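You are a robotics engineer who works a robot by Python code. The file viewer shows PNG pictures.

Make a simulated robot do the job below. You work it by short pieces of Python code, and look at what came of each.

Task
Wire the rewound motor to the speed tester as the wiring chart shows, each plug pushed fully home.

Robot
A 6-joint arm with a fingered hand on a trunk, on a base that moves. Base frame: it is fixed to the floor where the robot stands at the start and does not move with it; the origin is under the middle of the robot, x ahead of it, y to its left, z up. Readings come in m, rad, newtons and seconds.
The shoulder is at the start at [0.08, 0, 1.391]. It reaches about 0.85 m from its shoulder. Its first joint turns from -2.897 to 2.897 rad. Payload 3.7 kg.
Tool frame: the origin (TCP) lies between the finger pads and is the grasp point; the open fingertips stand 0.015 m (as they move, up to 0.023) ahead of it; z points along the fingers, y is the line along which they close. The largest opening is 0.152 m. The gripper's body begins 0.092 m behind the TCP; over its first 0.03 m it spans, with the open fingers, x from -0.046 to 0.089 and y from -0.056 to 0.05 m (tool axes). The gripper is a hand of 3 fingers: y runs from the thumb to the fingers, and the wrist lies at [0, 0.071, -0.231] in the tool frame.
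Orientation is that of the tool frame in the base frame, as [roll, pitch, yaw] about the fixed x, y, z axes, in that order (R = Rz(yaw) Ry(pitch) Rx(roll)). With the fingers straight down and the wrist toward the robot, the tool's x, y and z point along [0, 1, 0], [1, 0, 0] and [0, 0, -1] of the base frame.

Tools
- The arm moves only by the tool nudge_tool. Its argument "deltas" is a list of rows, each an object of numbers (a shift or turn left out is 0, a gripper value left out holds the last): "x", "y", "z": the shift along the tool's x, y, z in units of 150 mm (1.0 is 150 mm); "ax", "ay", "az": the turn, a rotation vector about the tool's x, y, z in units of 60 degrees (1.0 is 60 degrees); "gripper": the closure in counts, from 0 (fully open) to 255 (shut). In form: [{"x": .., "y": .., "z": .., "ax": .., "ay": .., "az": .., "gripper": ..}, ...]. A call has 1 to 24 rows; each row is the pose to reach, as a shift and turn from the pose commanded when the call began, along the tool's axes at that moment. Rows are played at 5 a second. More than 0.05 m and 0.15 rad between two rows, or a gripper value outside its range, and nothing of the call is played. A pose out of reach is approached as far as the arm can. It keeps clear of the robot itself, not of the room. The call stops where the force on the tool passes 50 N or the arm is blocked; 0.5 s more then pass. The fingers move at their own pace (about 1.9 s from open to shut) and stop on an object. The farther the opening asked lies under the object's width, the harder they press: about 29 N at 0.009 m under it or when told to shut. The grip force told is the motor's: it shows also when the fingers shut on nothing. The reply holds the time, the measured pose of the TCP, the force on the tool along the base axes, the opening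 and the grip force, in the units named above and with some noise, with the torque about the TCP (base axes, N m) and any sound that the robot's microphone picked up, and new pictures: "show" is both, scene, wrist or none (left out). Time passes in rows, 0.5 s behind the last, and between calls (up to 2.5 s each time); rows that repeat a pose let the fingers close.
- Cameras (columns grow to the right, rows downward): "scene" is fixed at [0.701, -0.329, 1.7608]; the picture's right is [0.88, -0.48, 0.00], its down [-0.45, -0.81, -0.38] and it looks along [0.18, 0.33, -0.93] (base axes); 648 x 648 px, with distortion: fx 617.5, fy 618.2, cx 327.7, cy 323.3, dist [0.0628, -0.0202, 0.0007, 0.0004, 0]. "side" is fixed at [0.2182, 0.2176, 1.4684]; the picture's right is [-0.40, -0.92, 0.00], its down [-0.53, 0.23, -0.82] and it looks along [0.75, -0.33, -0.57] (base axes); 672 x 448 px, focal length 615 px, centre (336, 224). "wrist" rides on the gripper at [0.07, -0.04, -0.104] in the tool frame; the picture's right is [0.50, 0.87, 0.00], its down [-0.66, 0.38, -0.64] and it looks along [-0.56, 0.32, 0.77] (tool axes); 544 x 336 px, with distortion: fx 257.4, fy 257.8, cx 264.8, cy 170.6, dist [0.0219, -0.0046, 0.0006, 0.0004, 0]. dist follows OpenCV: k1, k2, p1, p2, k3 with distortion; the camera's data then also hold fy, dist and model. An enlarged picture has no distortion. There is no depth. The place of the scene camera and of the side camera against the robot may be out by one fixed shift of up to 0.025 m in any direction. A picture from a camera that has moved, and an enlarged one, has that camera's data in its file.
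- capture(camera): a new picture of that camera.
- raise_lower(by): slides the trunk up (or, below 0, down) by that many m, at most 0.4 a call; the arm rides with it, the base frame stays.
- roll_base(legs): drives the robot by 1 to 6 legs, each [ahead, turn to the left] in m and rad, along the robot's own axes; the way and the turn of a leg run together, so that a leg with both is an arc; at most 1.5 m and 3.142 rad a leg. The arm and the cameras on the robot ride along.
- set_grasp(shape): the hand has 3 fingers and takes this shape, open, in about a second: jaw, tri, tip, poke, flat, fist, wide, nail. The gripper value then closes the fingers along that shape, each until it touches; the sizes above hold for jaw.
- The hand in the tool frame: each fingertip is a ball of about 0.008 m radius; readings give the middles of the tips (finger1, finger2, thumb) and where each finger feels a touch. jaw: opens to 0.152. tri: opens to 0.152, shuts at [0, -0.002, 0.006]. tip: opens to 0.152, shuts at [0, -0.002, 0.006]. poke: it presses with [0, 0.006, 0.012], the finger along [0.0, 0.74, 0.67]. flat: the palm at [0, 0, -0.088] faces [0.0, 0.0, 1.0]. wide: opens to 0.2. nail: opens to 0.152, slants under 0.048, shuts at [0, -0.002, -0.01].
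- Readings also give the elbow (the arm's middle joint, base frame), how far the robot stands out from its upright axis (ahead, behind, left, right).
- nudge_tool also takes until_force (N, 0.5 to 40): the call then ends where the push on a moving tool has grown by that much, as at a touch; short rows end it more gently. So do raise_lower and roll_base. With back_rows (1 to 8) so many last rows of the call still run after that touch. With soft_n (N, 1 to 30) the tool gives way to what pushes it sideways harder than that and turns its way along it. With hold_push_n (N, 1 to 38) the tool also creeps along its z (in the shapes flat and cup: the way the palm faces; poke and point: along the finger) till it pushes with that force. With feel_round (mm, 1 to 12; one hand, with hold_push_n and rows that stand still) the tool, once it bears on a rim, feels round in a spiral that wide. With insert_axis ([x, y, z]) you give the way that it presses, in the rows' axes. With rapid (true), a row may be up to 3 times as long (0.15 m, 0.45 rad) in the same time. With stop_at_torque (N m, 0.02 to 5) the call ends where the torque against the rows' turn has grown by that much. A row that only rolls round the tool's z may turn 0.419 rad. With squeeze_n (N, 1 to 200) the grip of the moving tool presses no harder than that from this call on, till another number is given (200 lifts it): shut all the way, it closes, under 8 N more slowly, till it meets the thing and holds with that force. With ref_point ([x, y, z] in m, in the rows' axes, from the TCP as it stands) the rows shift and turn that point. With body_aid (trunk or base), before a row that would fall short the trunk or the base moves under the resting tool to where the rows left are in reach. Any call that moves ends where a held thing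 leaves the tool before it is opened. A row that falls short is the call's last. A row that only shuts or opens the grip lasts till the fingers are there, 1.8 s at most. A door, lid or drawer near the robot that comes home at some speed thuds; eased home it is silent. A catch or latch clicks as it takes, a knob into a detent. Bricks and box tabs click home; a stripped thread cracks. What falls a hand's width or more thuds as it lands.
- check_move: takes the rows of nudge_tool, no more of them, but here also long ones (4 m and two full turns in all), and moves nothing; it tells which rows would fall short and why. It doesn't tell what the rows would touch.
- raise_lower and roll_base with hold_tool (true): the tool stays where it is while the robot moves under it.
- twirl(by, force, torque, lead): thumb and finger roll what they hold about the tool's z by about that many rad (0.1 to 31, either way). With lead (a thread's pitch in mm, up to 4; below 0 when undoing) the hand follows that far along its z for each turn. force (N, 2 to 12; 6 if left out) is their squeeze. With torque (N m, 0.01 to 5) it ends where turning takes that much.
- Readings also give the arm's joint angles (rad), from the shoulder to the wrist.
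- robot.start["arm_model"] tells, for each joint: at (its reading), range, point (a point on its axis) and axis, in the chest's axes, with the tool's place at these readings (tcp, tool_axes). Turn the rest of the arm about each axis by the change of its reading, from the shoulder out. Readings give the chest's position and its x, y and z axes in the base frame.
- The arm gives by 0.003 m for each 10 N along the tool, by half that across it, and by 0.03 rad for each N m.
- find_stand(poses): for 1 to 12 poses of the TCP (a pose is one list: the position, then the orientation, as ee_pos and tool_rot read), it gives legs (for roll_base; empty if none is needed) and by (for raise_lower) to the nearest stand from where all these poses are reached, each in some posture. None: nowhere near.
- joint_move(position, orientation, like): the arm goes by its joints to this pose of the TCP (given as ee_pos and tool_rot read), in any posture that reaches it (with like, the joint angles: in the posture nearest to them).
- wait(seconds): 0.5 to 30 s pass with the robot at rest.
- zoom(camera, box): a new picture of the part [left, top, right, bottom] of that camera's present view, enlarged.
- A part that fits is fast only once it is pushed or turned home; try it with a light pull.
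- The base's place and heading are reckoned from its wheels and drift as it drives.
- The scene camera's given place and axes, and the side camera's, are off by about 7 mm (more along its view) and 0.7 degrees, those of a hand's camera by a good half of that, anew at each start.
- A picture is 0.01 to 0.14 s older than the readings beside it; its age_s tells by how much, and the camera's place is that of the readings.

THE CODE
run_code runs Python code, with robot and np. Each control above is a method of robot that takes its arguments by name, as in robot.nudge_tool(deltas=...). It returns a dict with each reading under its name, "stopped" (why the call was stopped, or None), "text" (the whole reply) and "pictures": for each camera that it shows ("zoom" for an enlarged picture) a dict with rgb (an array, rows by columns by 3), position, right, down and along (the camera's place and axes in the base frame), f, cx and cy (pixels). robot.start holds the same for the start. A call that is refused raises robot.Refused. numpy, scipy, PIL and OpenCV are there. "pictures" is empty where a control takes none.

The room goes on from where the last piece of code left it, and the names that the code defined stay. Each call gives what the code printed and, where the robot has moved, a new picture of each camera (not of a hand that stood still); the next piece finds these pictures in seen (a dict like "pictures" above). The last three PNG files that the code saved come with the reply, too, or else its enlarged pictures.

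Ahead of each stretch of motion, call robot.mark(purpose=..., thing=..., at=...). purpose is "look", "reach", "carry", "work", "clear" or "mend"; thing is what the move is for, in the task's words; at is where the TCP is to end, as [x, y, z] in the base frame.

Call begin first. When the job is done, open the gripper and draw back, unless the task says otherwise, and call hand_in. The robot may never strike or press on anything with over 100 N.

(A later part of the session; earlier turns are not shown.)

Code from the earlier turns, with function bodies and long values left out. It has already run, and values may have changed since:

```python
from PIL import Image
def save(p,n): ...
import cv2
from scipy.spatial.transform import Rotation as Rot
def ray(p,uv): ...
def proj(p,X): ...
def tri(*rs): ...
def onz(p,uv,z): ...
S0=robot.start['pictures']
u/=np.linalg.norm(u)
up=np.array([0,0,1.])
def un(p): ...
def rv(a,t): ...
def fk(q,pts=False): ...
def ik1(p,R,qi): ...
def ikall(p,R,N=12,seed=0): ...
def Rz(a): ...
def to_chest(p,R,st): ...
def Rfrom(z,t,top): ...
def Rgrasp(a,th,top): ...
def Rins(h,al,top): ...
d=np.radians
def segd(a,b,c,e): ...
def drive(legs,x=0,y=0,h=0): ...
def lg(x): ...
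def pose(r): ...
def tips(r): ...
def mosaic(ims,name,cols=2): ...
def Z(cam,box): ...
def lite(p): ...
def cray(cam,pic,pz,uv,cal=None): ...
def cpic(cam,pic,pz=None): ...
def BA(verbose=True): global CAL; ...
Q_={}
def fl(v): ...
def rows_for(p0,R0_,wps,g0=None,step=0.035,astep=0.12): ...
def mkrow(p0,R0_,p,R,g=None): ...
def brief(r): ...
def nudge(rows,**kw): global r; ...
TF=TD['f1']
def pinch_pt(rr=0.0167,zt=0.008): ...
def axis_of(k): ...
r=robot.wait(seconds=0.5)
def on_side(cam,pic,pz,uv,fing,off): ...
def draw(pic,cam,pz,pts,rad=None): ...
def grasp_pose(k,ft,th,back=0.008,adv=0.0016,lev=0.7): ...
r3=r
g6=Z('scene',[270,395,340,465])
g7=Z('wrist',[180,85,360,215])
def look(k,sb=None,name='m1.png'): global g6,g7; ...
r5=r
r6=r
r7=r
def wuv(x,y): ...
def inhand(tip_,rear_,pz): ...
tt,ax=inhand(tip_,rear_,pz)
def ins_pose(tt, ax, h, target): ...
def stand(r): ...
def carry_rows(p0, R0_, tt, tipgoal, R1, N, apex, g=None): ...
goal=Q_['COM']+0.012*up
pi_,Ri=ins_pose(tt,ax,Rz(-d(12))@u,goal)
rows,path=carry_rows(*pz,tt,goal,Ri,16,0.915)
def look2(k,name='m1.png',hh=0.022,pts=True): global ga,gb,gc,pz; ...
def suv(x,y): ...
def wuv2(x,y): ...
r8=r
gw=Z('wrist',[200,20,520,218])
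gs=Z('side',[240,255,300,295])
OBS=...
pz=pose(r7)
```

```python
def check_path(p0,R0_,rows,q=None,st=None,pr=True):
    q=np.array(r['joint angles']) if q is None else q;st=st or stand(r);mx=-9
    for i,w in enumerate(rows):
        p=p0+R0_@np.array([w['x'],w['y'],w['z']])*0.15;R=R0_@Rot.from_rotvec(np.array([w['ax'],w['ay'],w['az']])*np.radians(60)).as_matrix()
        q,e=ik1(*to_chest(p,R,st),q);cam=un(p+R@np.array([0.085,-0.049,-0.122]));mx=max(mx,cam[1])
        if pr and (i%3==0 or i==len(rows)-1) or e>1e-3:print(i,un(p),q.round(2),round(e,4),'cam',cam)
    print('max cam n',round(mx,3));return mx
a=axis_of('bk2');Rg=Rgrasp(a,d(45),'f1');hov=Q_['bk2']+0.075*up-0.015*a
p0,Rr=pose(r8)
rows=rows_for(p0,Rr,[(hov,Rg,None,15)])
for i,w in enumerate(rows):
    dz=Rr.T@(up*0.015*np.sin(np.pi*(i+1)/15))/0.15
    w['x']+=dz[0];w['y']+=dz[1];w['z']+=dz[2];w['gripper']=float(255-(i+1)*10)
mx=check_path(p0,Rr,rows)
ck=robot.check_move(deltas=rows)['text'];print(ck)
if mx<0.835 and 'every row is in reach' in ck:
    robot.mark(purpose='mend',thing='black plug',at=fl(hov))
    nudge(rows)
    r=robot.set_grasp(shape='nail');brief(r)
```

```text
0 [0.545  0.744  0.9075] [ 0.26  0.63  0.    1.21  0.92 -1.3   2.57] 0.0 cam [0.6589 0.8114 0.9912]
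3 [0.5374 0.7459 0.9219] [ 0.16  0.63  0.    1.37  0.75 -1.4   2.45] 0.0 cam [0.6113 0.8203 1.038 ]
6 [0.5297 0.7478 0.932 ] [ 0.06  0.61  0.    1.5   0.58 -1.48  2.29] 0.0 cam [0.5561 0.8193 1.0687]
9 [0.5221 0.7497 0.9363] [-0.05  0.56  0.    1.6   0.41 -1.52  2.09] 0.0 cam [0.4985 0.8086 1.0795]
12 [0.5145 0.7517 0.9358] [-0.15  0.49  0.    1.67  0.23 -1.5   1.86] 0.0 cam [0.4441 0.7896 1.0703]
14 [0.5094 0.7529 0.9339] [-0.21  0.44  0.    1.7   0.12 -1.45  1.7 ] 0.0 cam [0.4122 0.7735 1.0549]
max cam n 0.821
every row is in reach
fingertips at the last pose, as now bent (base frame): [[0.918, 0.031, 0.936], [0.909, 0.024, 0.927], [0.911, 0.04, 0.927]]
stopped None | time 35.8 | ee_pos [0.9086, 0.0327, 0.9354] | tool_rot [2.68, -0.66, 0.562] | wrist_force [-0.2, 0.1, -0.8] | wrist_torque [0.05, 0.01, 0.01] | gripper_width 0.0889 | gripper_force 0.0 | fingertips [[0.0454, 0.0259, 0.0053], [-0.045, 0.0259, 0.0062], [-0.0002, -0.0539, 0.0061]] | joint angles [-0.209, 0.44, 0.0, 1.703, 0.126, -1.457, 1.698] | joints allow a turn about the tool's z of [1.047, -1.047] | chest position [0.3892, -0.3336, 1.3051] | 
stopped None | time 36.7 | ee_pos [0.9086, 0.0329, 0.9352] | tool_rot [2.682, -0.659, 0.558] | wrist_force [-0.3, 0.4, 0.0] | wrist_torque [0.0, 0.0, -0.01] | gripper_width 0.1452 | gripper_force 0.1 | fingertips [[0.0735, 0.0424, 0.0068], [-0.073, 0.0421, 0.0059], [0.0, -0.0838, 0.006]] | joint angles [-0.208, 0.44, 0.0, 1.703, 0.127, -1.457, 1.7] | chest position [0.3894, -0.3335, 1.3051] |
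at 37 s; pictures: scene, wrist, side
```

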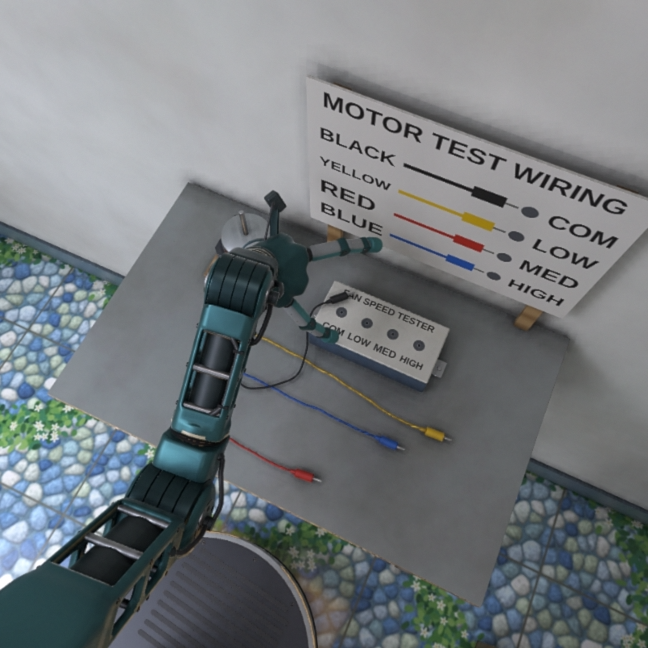

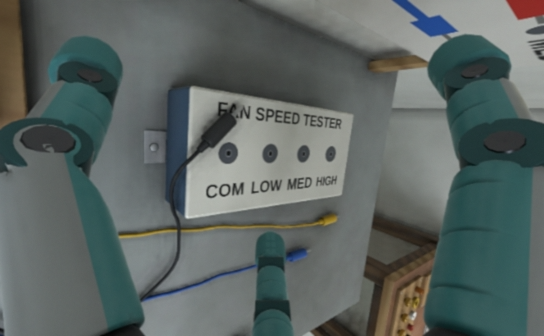

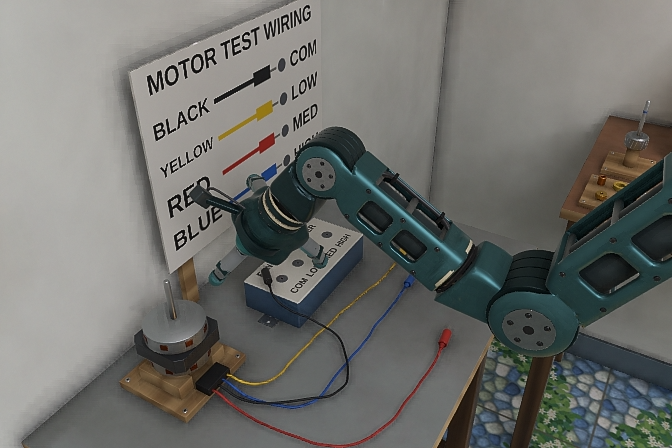

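```python
r9=r;pz9=pose(r9)
gw9=Z('wrist',[185,95,345,194])
def find_socket(pic,cam,pz,k,rad=0.0035):
    c=cpic(cam,pic,pz);x,y=proj(c,Q_[k]);sc=c['f']/((Q_[k]-c['position'])@c['along'])
    g=pic['rgb'].astype(float).mean(2);R_=int(0.014*sc)
    x0,y0=max(0,int(x)-R_),max(0,int(y)-R_);sub=g[y0:int(y)+R_,x0:int(x)+R_]
    th,m=cv2.threshold(sub.astype(np.uint8),0,255,cv2.THRESH_BINARY_INV+cv2.THRESH_OTSU)
    cs_,_=cv2.findContours(m,cv2.RETR_EXTERNAL,cv2.CHAIN_APPROX_NONE)
    cs_=[c_ for c_ in cs_ if len(c_)>20 and cv2.pointPolygonTest(c_,(float(x-x0),float(y-y0)),False)>0]
    if not cs_: return None
    (ex,ey),axs,_=cv2.fitEllipse(cs_[0]);return (ex+x0,ey+y0),np.array(axs)/sc,(ex+x0-x,ey+y0-y)
for k in('COM','LOW','MED','HIGH'):
    f_=find_socket(gw9,'wrist',pz9,k);print(k,f_)
    if f_ and max(f_[1])<0.021: OBS.append(('wrist',lite(gw9),pz9,f_[0],k,0.0004))
BA()
a=axis_of('bk2');Rg=Rgrasp(a,d(45),'f1');pre=Q_['bk2']+0.04*up-0.008*a
p0,Rr=pose(r9)
rows=rows_for(p0,Rr,[(pre,Rg,None,9),(pre,Rg,None,2)])
for i,w in enumerate(rows):w['gripper']=float(min(214,30*(i+1)))
nudge(rows)
pz=pose(r);c=proj(cpic('scene',S0['scene']),pz[0]-0.01*up);ga=Z('scene',[c[0]-45,c[1]-45,c[0]+45,c[1]+45])
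c=proj(cpic('side',S0['side']),pz[0]-0.01*up);gb=Z('side',[c[0]-60,c[1]-40,c[0]+60,c[1]+40]);gc=Z('wrist',[170,85,380,215])
def show3(L,rad,name='m1.png'):
    M=np.zeros((952,1320,3),np.uint8)
    M[:648,:648]=draw(ga,'scene',pz,L,rad);M[:448,648:]=draw(gb,'side',pz,L,rad)
    w=cv2.resize(draw(gc,'wrist',pz,L,rad),None,fx=1.2,fy=1.2);M[500:500+w.shape[0],660:660+w.shape[1]]=w
    Image.fromarray(M).save(name)
show3(tips(r)+[Q_[k] for k in('bk2','bk2tip','bk2rear')],[0.008]*3+[0]*3)
```

```text
COM ((147.4963264465332, 194.5562515258789), array([0.0155, 0.0178]), (np.float64(-6.180052519182198), np.float64(1.4207008176988438)))
LOW ((288.62665939331055, 195.87265396118164), array([0.0138, 0.0178]), (np.float64(-3.996523650080235), np.float64(-0.3060778838283795)))
MED ((400.7750015258789, 196.73301696777344), array([0.0123, 0.0178]), (np.float64(-2.497149643461796), np.float64(-1.4381167863989788)))
HIGH ((492.22352600097656, 197.60662460327148), array([0.0111, 0.0178]), (np.float64(-1.2100242881647318), np.float64(-2.3348484755879326)))
{'scene': array([ 0.0031, -0.0113,  0.015 ,  0.0044,  0.0052, -0.0129]), 'side': array([-0.0037, -0.0002,  0.0155,  0.0077, -0.006 , -0.0167]), 'wrist': array([ 0.0003, -0.0064, -0.0004, -0.0034, -0.0021,  0.0014])}
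res mm [('si', 'redtip', 0.7), ('sc', 'tip', 1.6), ('sc', 'tip', 1.8), ('sc', 'tip', 1.7), ('si', 'tip', 1.7), ('wr', 'tip', 1.0), ('sc', 'tip', 1.2), ('wr', 'redtip', 0.6), ('wr', 'tip', 1.8), ('wr', 'tip', 0.8)]
stopped None | time 39.5 | ee_pos [0.9146, 0.0314, 0.8979] | tool_rot [2.682, -0.659, 0.56] | wrist_force [0.4, 0.1, -0.5] | mean force [-0.06, 0.09, -0.35] | wrist_torque [-0.02, -0.02, 0.0] | gripper_width 0.027 | gripper_force 1.1 | fingertips [[0.0179, 0.0098, -0.0102], [-0.0181, 0.0097, -0.0102], [0.0003, -0.024, -0.0095]] | joint angles [-0.199, 0.408, 0.0, 1.602, 0.138, -1.328, 1.674] | joints allow a turn about the tool's z of [1.047, -1.571] | chest position [0.3894, -0.3335, 1.3051] |
at 40 s; pictures: scene, wrist, side, m1.png
```

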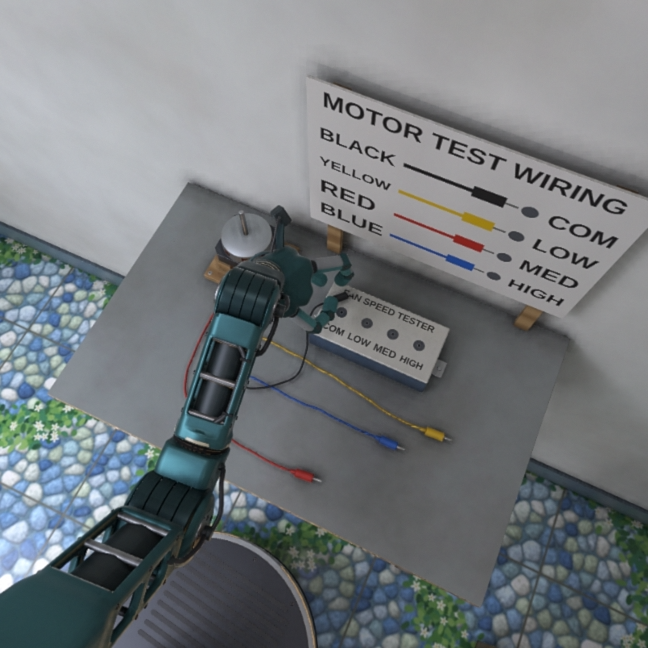

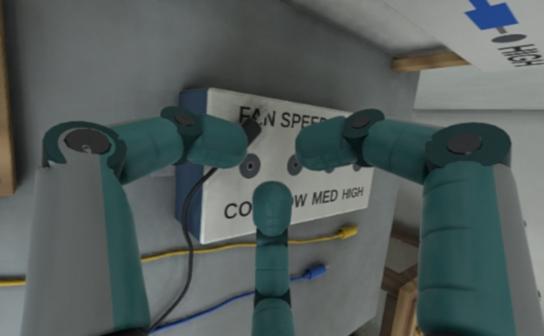

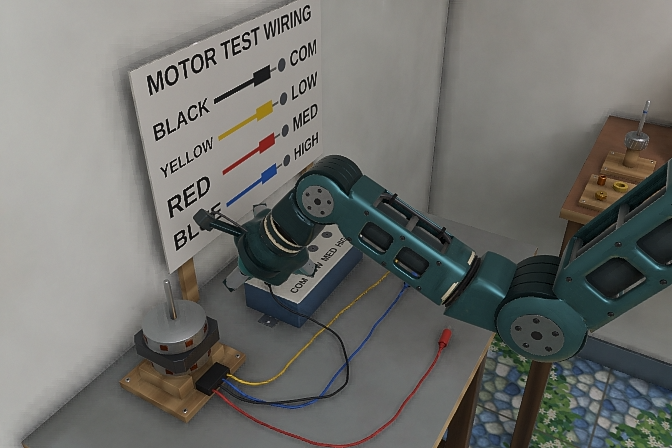

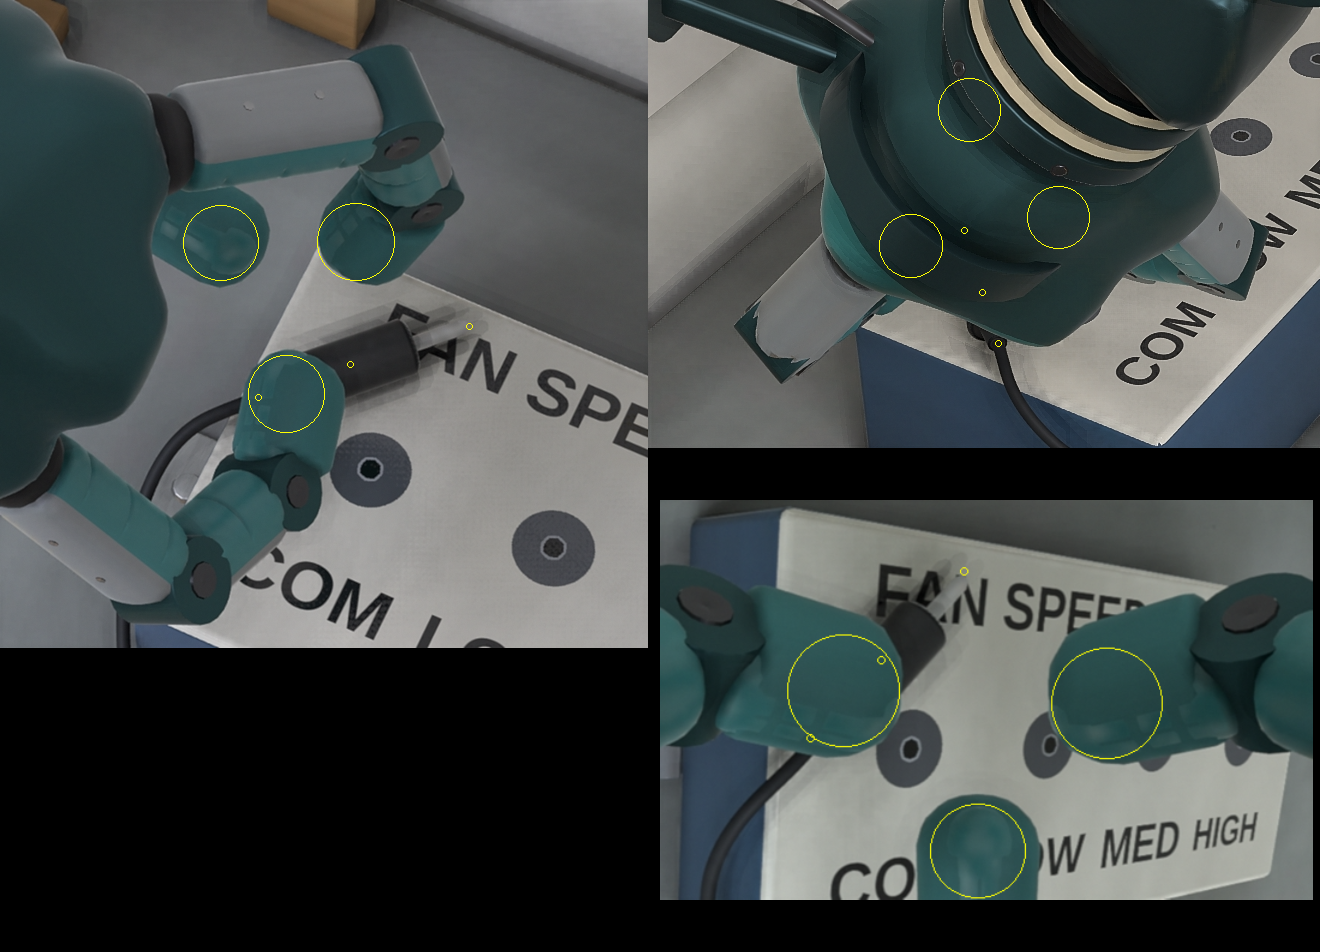

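```python
r10=r
FT=np.array([[0.0171,0.0097,0.0058],[-0.0165,0.0093,0.0058],[0.0002,-0.0187,0.0063]])
def grasp_pose2(k,th=d(55),back=0.0085,roll=d(2.5),hgt=0.0015):
    a=axis_of(k);R=Rgrasp(a,th,'f1')
    R=rv(a,-roll)@R
    mid=(FT[1]+FT[2])/2
    return Q_[k]-back*a+hgt*up-R@mid,R,a
pg,Rg,a=grasp_pose2('bk2')
print([un(pg+Rg@t) for t in FT])
print('before: r5/r6 lateral axis',pose(r5)[1]@np.cross([0,0,1],TF),pose(r6)[1]@np.cross([0,0,1],TF),Rg@np.cross([0,0,1],TF))
p0,Rr=pose(r10);hov=pg+0.052*up-0.004*a;print(hov)
robot.mark(purpose='mend',thing='black plug',at=fl(pg))
rows=rows_for(p0,Rr,[(hov,Rg,150,4)],g0=214)
nudge(rows)
r=robot.set_grasp(shape='jaw');brief(r)
p0,Rr=pose(r)
rows=rows_for(p0,Rr,[(hov-0.006*up,Rg,None,4),(pg+0.016*up,Rg,None,6),(pg+0.016*up,Rg,None,2)])
for i,w in enumerate(rows):w['gripper']=float(min(214,30*(i+1)))
nudge(rows)
look('bk2')
```

```text
[array([0.5231, 0.77  , 0.8837]), array([0.5244, 0.7458, 0.8604]), array([0.5011, 0.7685, 0.8591])]
before: r5/r6 lateral axis [-0.8184 -0.5731 -0.0425] [-0.819  -0.5738  0.0025] [-0.1205 -0.9918  0.0436]
[0.9104 0.0332 0.9229]
stopped None | time 40.9 | ee_pos [0.9093, 0.0339, 0.9246] | tool_rot [2.479, -0.758, 0.699] | wrist_force [0.2, 0.5, -0.1] | wrist_torque [-0.03, 0.01, 0.02] | gripper_width 0.0562 | gripper_force 0.1 | fingertips [[0.0344, 0.0204, -0.0002], [-0.0352, 0.0202, 0.0005], [0.0009, -0.038, -0.0009]] | joint angles [-0.278, 0.365, 0.0, 1.682, -0.04, -1.288, 1.662] | joints allow a turn about the tool's z of [1.047, -1.571] | chest position [0.3891, -0.3335, 1.3051] | 
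stopped None | time 41.8 | ee_pos [0.9096, 0.034, 0.9242] | tool_rot [2.479, -0.758, 0.699] | wrist_force [-0.2, 0.1, 0.2] | wrist_torque [-0.01, 0.01, -0.01] | gripper_width 0.1416 | gripper_force 0.2 | fingertips [[0.0717, 0.0427, 0.0059], [-0.0716, 0.0419, 0.0057], [-0.001, -0.0823, 0.0071]] | joint angles [-0.278, 0.365, 0.0, 1.681, -0.04, -1.288, 1.662] | chest position [0.3894, -0.3335, 1.3051] | 
stopped None | time 44.7 | ee_pos [0.9145, 0.033, 0.8863] | tool_rot [2.479, -0.758, 0.699] | wrist_force [0.0, -0.4, -0.8] | mean force [-0.14, 0.12, -0.21] | wrist_torque [-0.01, 0.0, 0.03] | gripper_width 0.0227 | gripper_force 0.0 | fingertips [[0.0115, 0.0058, 0.0036], [-0.0103, 0.0067, 0.0035], [0.0004, -0.0168, 0.0042]] | joint angles [-0.265, 0.342, 0.0, 1.567, -0.033, -1.15, 1.656] | joints allow a turn about the tool's z of [0.873, -5.061] | chest position [0.3894, -0.3335, 1.3051] | 
tip 0.0023 -0.0019 0.0365
tip -0.0083 0.0104 0.022
tip -0.0092 -0.0151 0.0184
at 45 s; pictures: scene, wrist, side, m1.png
```

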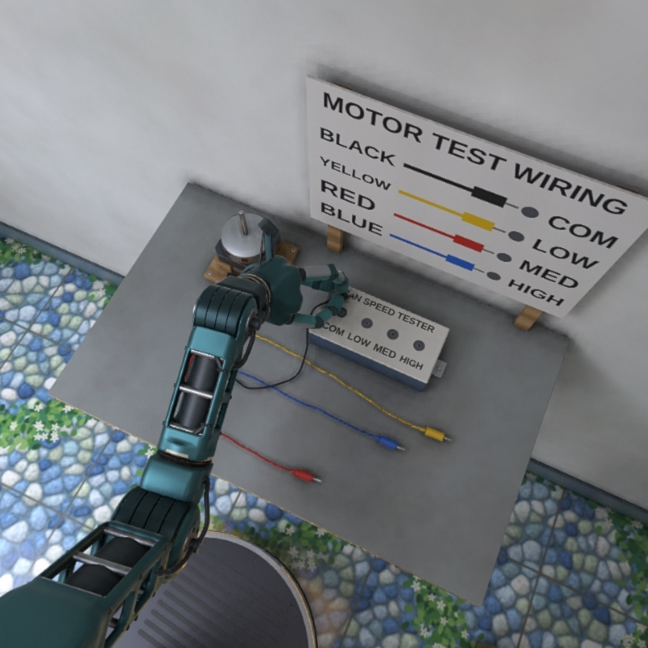

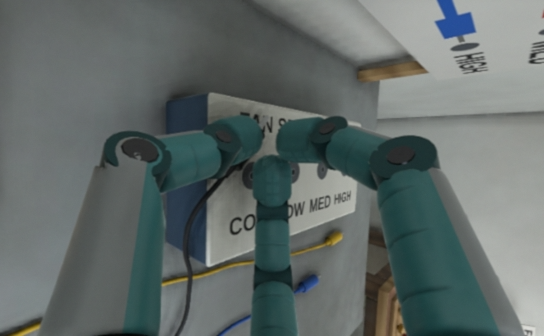

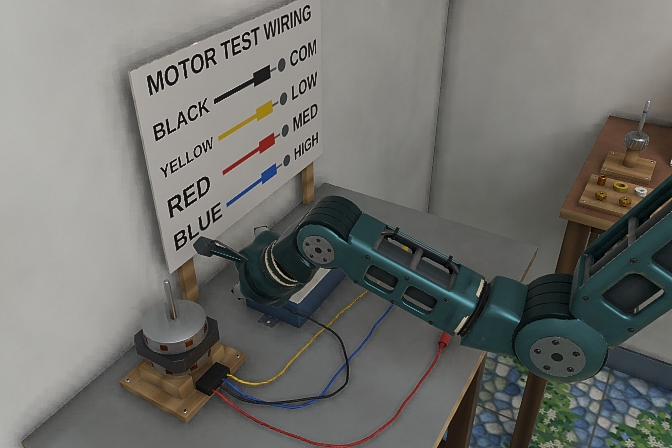

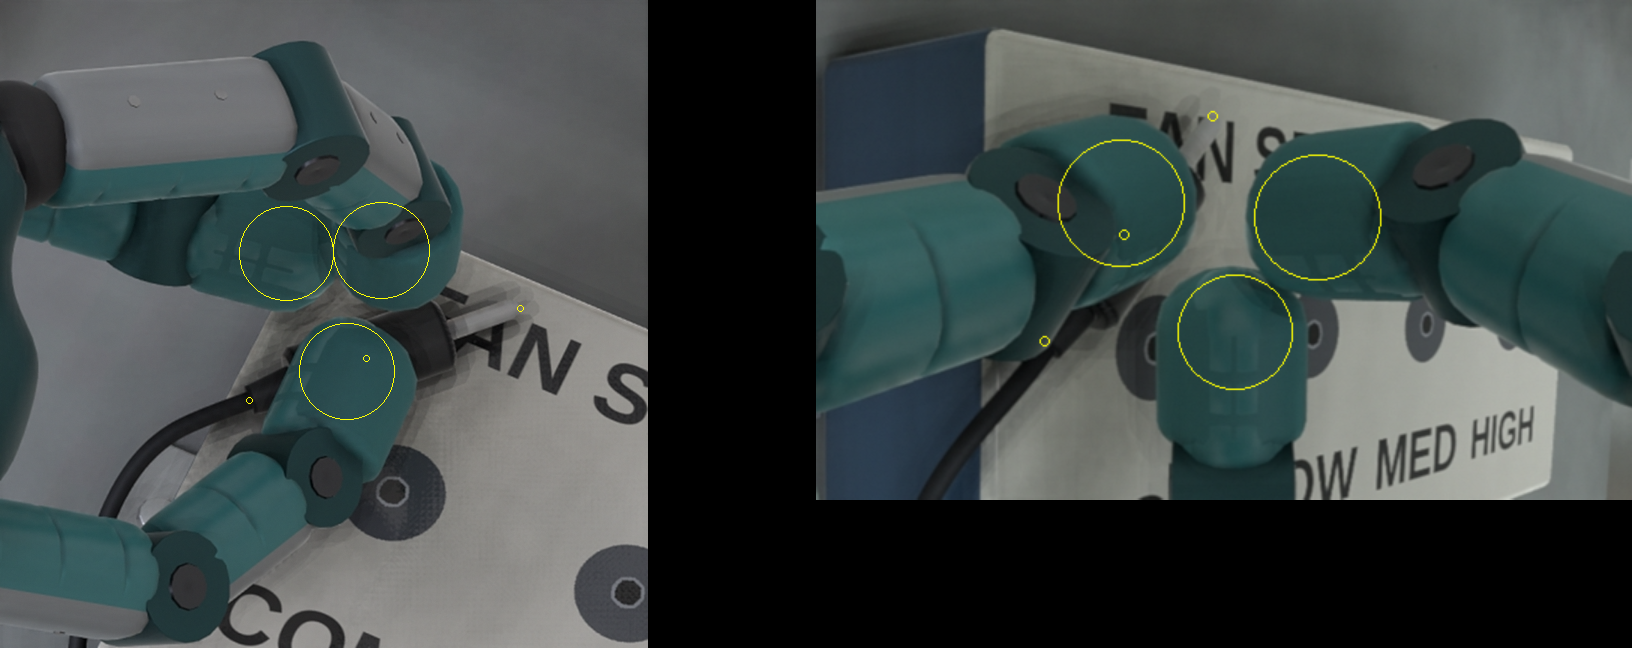

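```python
r=robot.wait(seconds=1.2);brief(r);look('bk2')
```

```text
stopped None | time 45.9 | ee_pos [0.9145, 0.033, 0.8864] | tool_rot [2.479, -0.758, 0.699] | wrist_force [-0.7, -0.2, -1.2] | mean force [-0.15, -0.12, 0.03] | wrist_torque [0.0, -0.03, 0.01] | gripper_width 0.0247 | gripper_force 0.1 | fingertips [[0.0178, 0.0096, 0.0061], [-0.0183, 0.0103, 0.0058], [0.0007, -0.0213, 0.0055]] | joint angles [-0.265, 0.342, 0.0, 1.567, -0.033, -1.152, 1.656] | chest position [0.3894, -0.3335, 1.3051] | 
tip 0.0086 -0.002 0.0412
tip -0.0093 0.0178 0.0169
tip -0.0093 -0.0191 0.016
at 46 s; pictures: scene, wrist, side, m1.png
```

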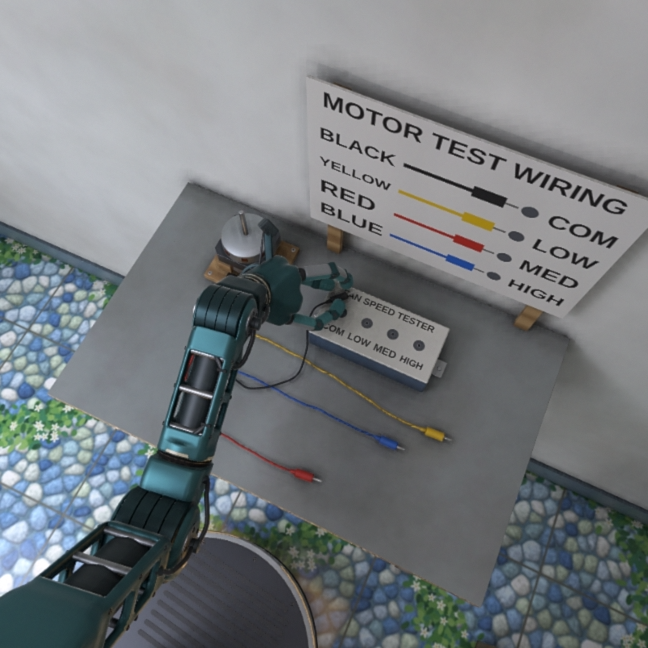

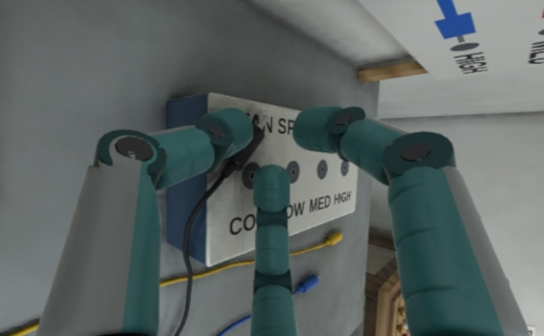

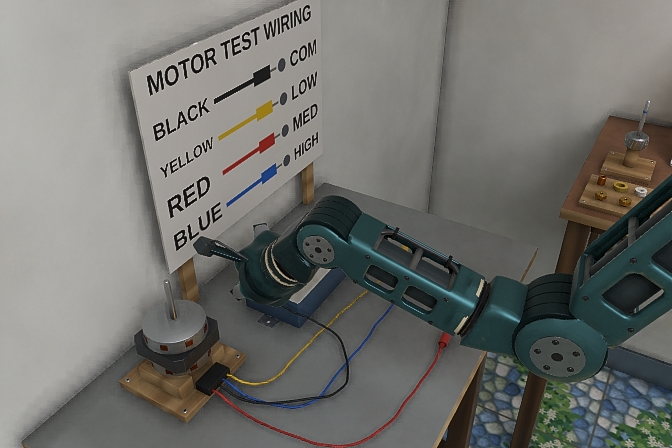

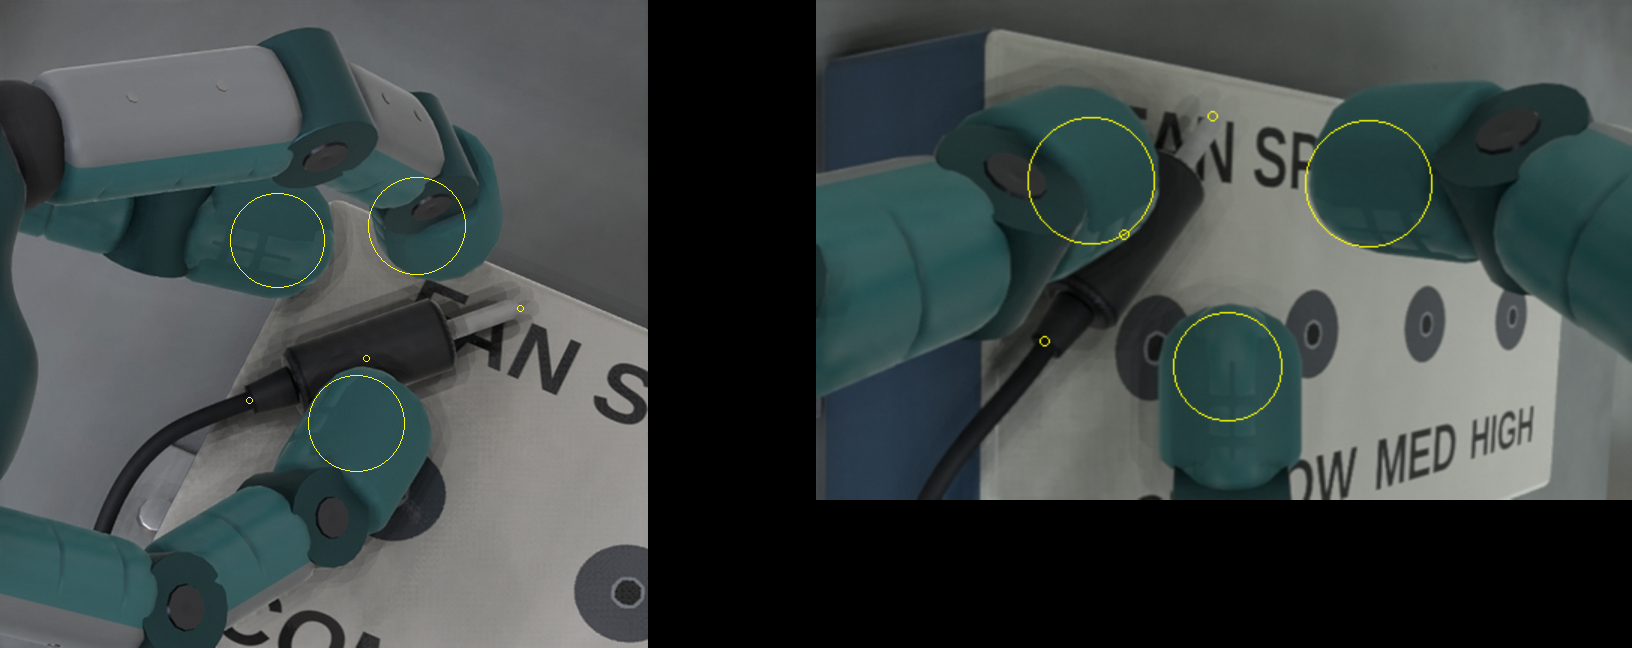

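```python
FT=np.array([[0.0163,0.0093,0.0058],[-0.0163,0.0093,0.0058],[0.0003,-0.0188,0.0059]])
pg,Rg,a=grasp_pose2('bk2',roll=0,back=0.009)
p0,Rr=pose(r)
rows=rows_for(p0,Rr,[(pg+0.006*up,Rg,None,3),(pg-0.006*up,Rg,None,8)])
for w in rows:w['gripper']=220.
nudge(rows,until_force=7)
look('bk2')
```

```text
stopped stopped in row 11: the force on the tool changed by as much as was asked; the commanded pose now lies on the row's line, as far along as the tool got | time 48.6 | ee_pos [0.9141, 0.0311, 0.8717] | tool_rot [2.514, -0.794, 0.674] | wrist_force [0.7, -0.1, 1.5] | wrist_torque [0.05, -0.03, -0.01] | gripper_width 0.0212 | gripper_force 0.0 | fingertips [[0.0159, 0.0085, 0.0053], [-0.0162, 0.0093, 0.0059], [0.0008, -0.0188, 0.0065]] | touch [None, [-0.0236, 0.0081, 0.0119], [-0.0043, -0.0204, 0.0145]] | joint angles [-0.258, 0.314, 0.0, 1.543, -0.01, -1.059, 1.656] | joints allow a turn about the tool's z of [0.873, -5.061] | chest position [0.389, -0.3338, 1.3051] | stopped in row 11 the force on the tool changed by as much as was asked; the commanded pose now lies on the row's line, as far along as the tool got | 
tip 0.0064 0.0005 0.0253
tip -0.0086 0.0173 0.0024
tip -0.0078 -0.0156 0.0026
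touch -0.0076 0.0199 -0.0068
touch -0.0041 -0.0144 -0.0062
at 49 s; pictures: scene, wrist, side, m1.png
```

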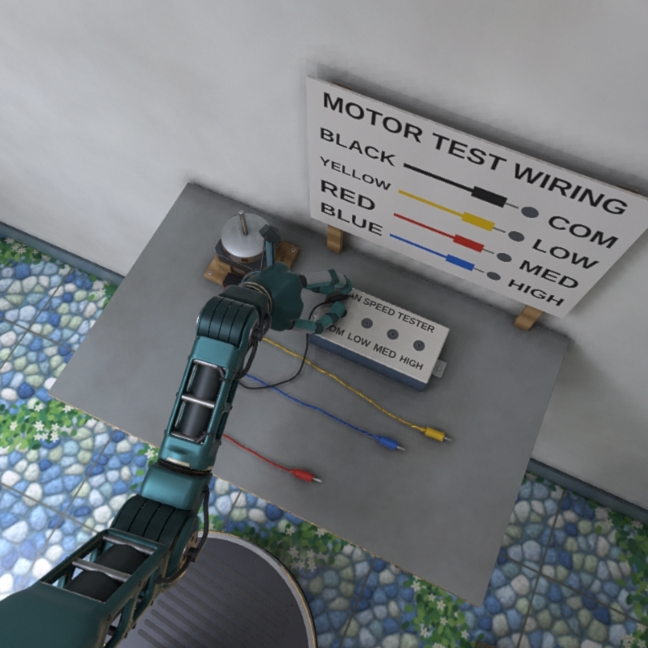

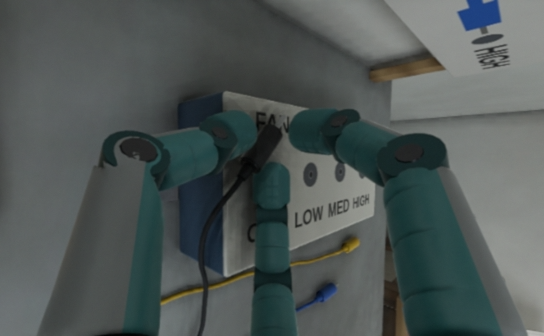

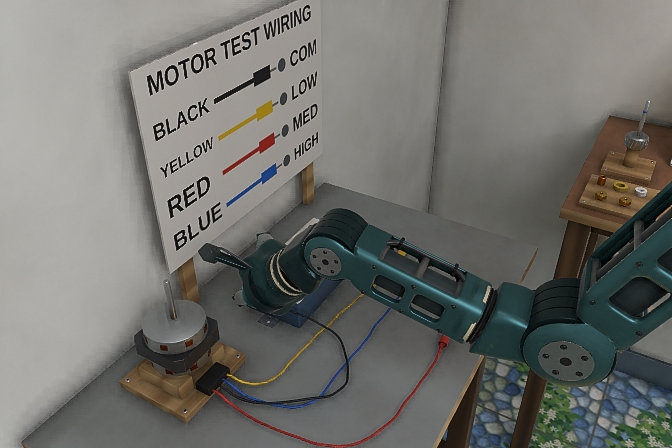

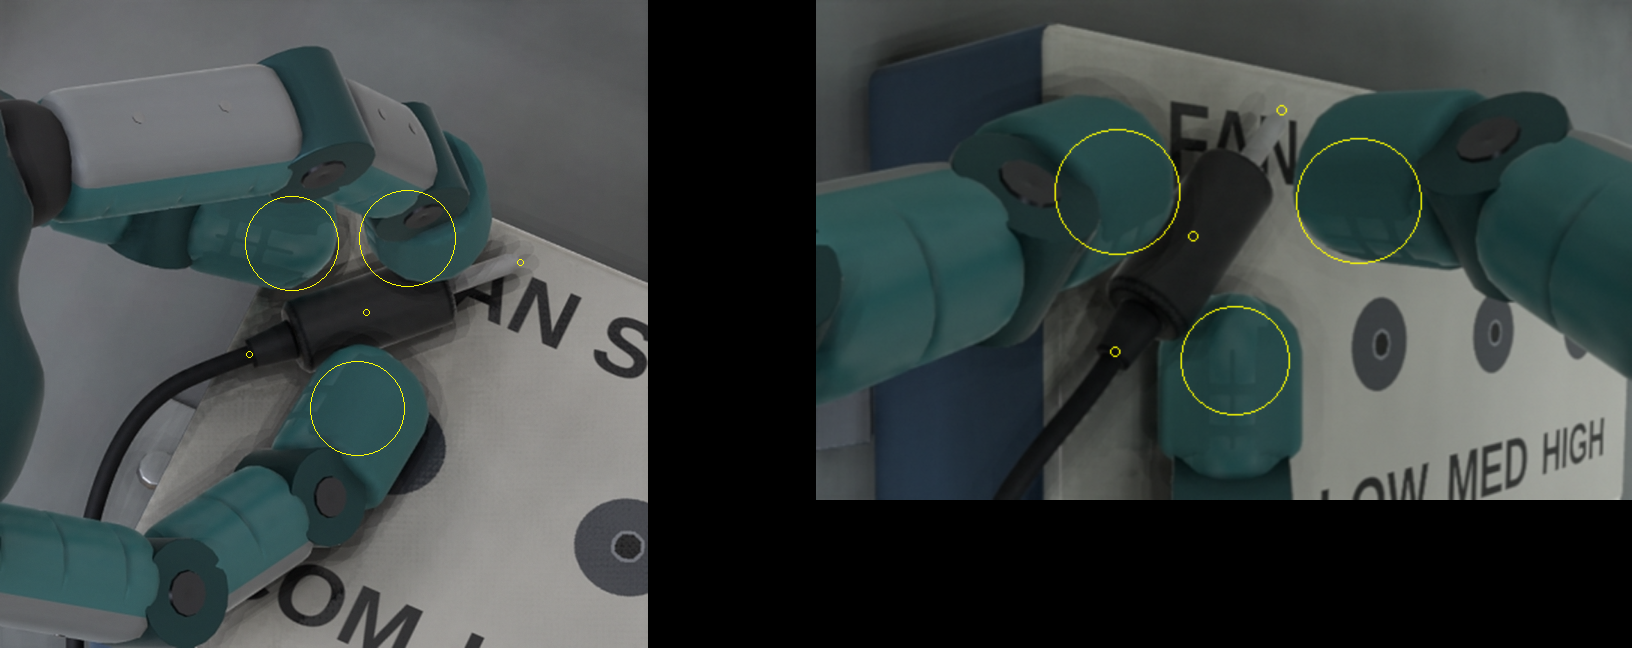

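```python
p0,Rr=pose(r)
rows=[mkrow(p0,Rr,p0-dz*up,Rr,g) for dz,g in [(0.0025,220),(0.0038,226),(0.0048,232),(0.0055,238),(0.0055,238),(0.0055,238)]]
nudge(rows,squeeze_n=9)
look('bk2')
```

```text
stopped None | time 50.3 | ee_pos [0.9136, 0.0329, 0.869] | tool_rot [2.51, -0.796, 0.679] | wrist_force [-1.4, 1.2, 7.3] | mean force [-0.69, 1.87, 6.34] | wrist_torque [0.07, 0.01, -0.01] | gripper_width 0.0174 | gripper_force 9.1 | fingertips [[0.0045, 0.0022, 0.0001], [-0.0106, 0.0074, 0.0046], [0.0008, -0.0144, 0.0043]] | touch [None, [-0.0101, 0.0014, 0.0045], [-0.0028, -0.0108, 0.008]] | joint angles [-0.258, 0.312, 0.0, 1.529, -0.012, -1.047, 1.655] | joints allow a turn about the tool's z of [0.873, -5.061] | chest position [0.387, -0.3336, 1.3054] | 
tip -0.006 -0.001 0.0148
tip -0.0081 0.0111 0.0036
tip -0.009 -0.0135 0.003
touch -0.0097 0.0057 0.0016
touch -0.0067 -0.0086 -0.0002
at 50 s; pictures: scene, wrist, side, m1.png
```

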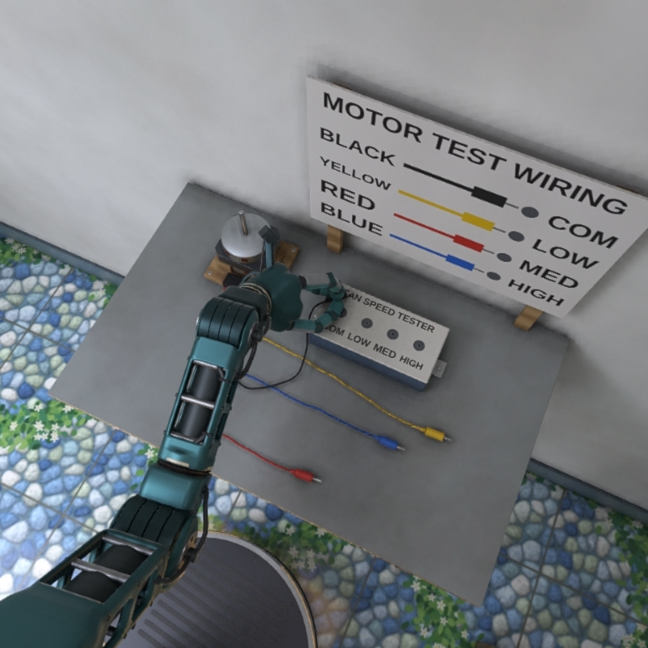

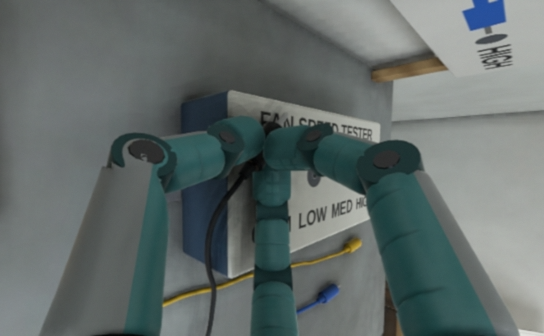

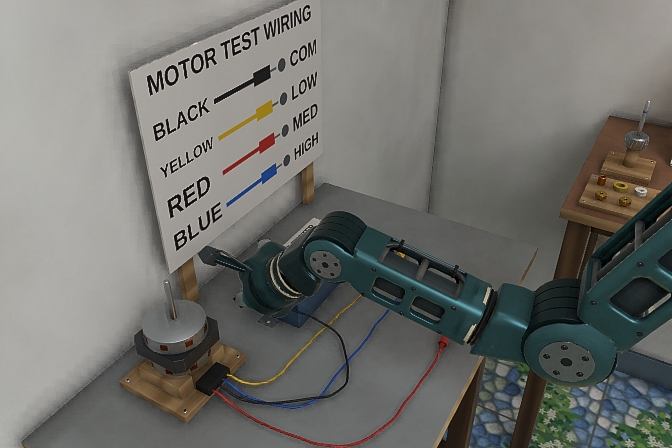

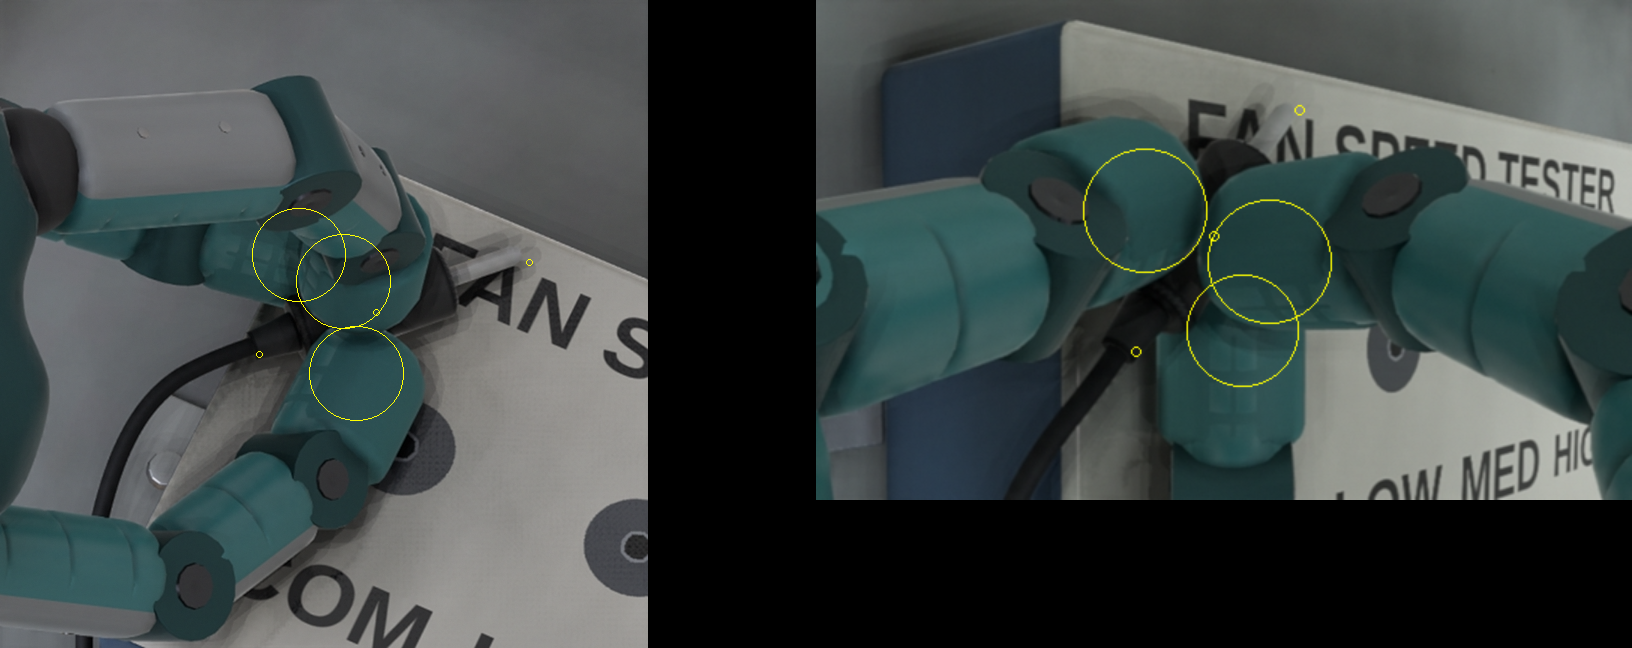

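```python
r11=r;pz=pose(r11)
tip_,e1=tri(cray('scene',g6,pz,(522,254)),cray('wrist',g7,pz,wuv(1286,104)))
rear_,e2=tri(cray('scene',g6,pz,(251,344)),cray('wrist',g7,pz,wuv(1117,348)))
print(tip_,e1,rear_,e2,np.linalg.norm(tip_-rear_))
tt,ax=inhand(tip_,rear_,pz)
goal=Q_['COM']+0.010*up
pi_,Ri=ins_pose(tt,ax,Rz(-d(8))@u,goal)
pc_=pz[0]-0.0028*up     # commanded pose lies under the measured one by the preload
def carry2(p0,R0_,tt,tipgoal,R1,N,apex,lead=1,pcmd=None):
    rows,path=carry_rows(p0,R0_,tt,tipgoal,R1,N,apex)
    pc=p0 if pcmd is None else pcmd
    rows=[mkrow(pc,R0_,p,R) for p,R,X in path]
    return rows,path
pl=pz[0]+0.006*up
rows,path=carry_rows(pl,pz[1],tt,goal,Ri,15,0.885)
rows=[mkrow(pc_,pz[1],pl,pz[1])]+[mkrow(pc_,pz[1],p,R) for p,R,X in path]
print([un(X).round(3) for p,R,X in path])
mx=check_path(pc_,pz[1],rows)
ck=robot.check_move(deltas=rows)['text'];print(ck)
```

```text
[0.9501 0.0298 0.8564] [np.float64(0.00028315882016980234), np.float64(0.00028315882016968037)] [0.9001 0.036  0.8576] [np.float64(0.0004965266225431549), np.float64(0.0004965266225432915)] 0.050383598432214946
tip in tool [0.0095 0.004  0.0374] axis [0.4683 0.2772 0.839 ] alpha 32.968884192416155
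[array([0.536, 0.785, 0.865]), array([0.536, 0.784, 0.868]), array([0.536, 0.782, 0.872]), array([0.536, 0.78 , 0.874]), array([0.535, 0.776, 0.877]), array([0.535, 0.772, 0.878]), array([0.534, 0.768, 0.879]), array([0.534, 0.763, 0.879]), array([0.533, 0.758, 0.878]), array([0.533, 0.754, 0.876]), array([0.533, 0.751, 0.874]), array([0.532, 0.748, 0.871]), array([0.532, 0.746, 0.868]), array([0.532, 0.746, 0.865]), array([0.532, 0.745, 0.862])]
0 [0.5121 0.7573 0.875 ] [-0.26  0.32  0.    1.55 -0.02 -1.07  1.66] 0.0 cam [0.4001 0.7617 0.9844]
3 [0.5136 0.7604 0.8946] [-0.17  0.44  0.    1.57  0.18 -1.26  1.88] 0.0 cam [0.4449 0.7936 1.0313]
6 [0.5184 0.7566 0.9098] [-0.05  0.53  0.    1.54  0.4  -1.38  2.11] 0.0 cam [0.5032 0.8128 1.0551]
9 [0.5261 0.7485 0.915 ] [ 0.08  0.59  0.    1.46  0.61 -1.4   2.33] 0.0 cam [0.5669 0.8186 1.049 ]
12 [0.5362 0.743  0.9094] [ 0.2   0.62  0.    1.29  0.83 -1.35  2.48] 0.0 cam [0.6276 0.8158 1.0136]
15 [0.5436 0.7423 0.8986] [ 0.28  0.65  0.    1.12  0.98 -1.28  2.53] 0.0 cam [0.6622 0.8105 0.9747]
max cam n 0.819
every row is in reach
fingertips at the last pose, as now bent (base frame): [[0.923, -0.006, 0.896], [0.907, -0.002, 0.898], [0.928, 0.01, 0.898]]
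at 50 s; pictures: scene, wrist, side
```

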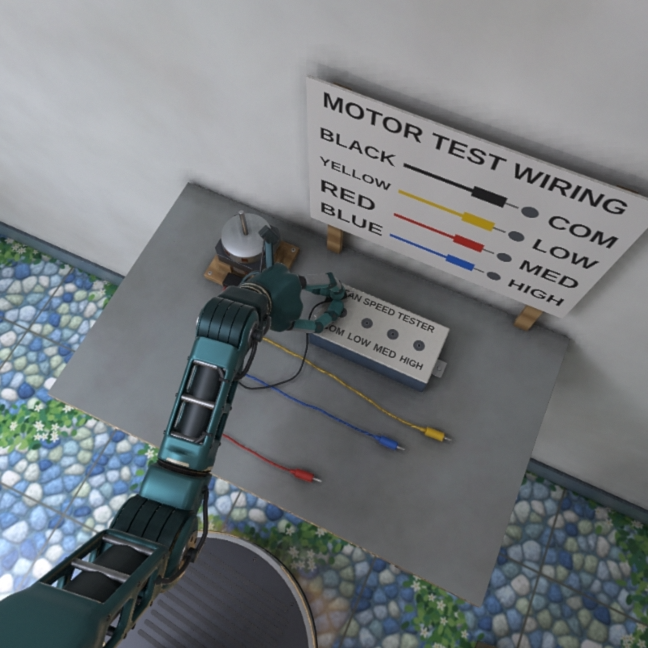

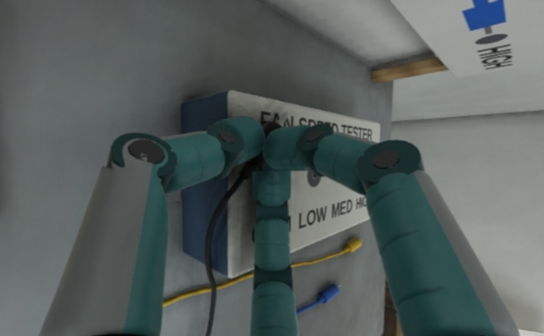

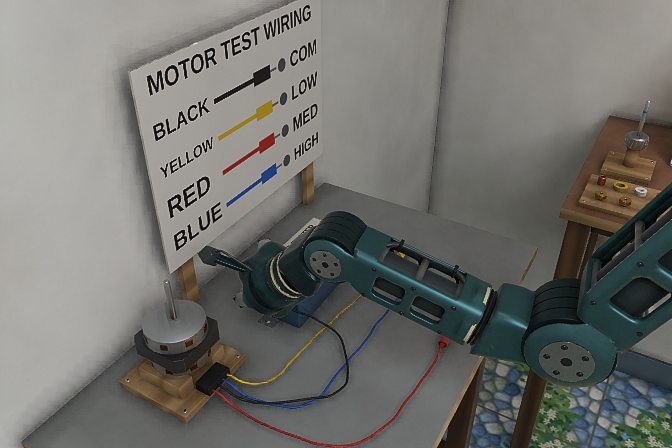

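```python
robot.mark(purpose='carry',thing='black plug to COM',at=fl(pi_))
nudge(rows,squeeze_n=7)
look2('COM')
```

```text
stopped None | time 53.9 | ee_pos [0.9212, -0.0031, 0.8985] | tool_rot [-2.83, 0.501, -0.484] | wrist_force [0.9, -0.1, -0.5] | wrist_torque [0.02, 0.0, -0.02] | gripper_width 0.0175 | gripper_force 3.1 | fingertips [[0.0094, 0.0062, 0.0039], [-0.0121, 0.0068, 0.0049], [-0.0002, -0.0148, 0.005]] | touch [None, [-0.0103, 0.001, 0.0056], [-0.005, -0.0102, 0.0062]] | joint angles [0.281, 0.651, 0.0, 1.115, 0.983, -1.286, 2.536] | joints allow a turn about the tool's z of [0.349, -0.873] | chest position [0.3879, -0.3332, 1.3055] |
at 54 s; pictures: scene, wrist, side, m1.png
```

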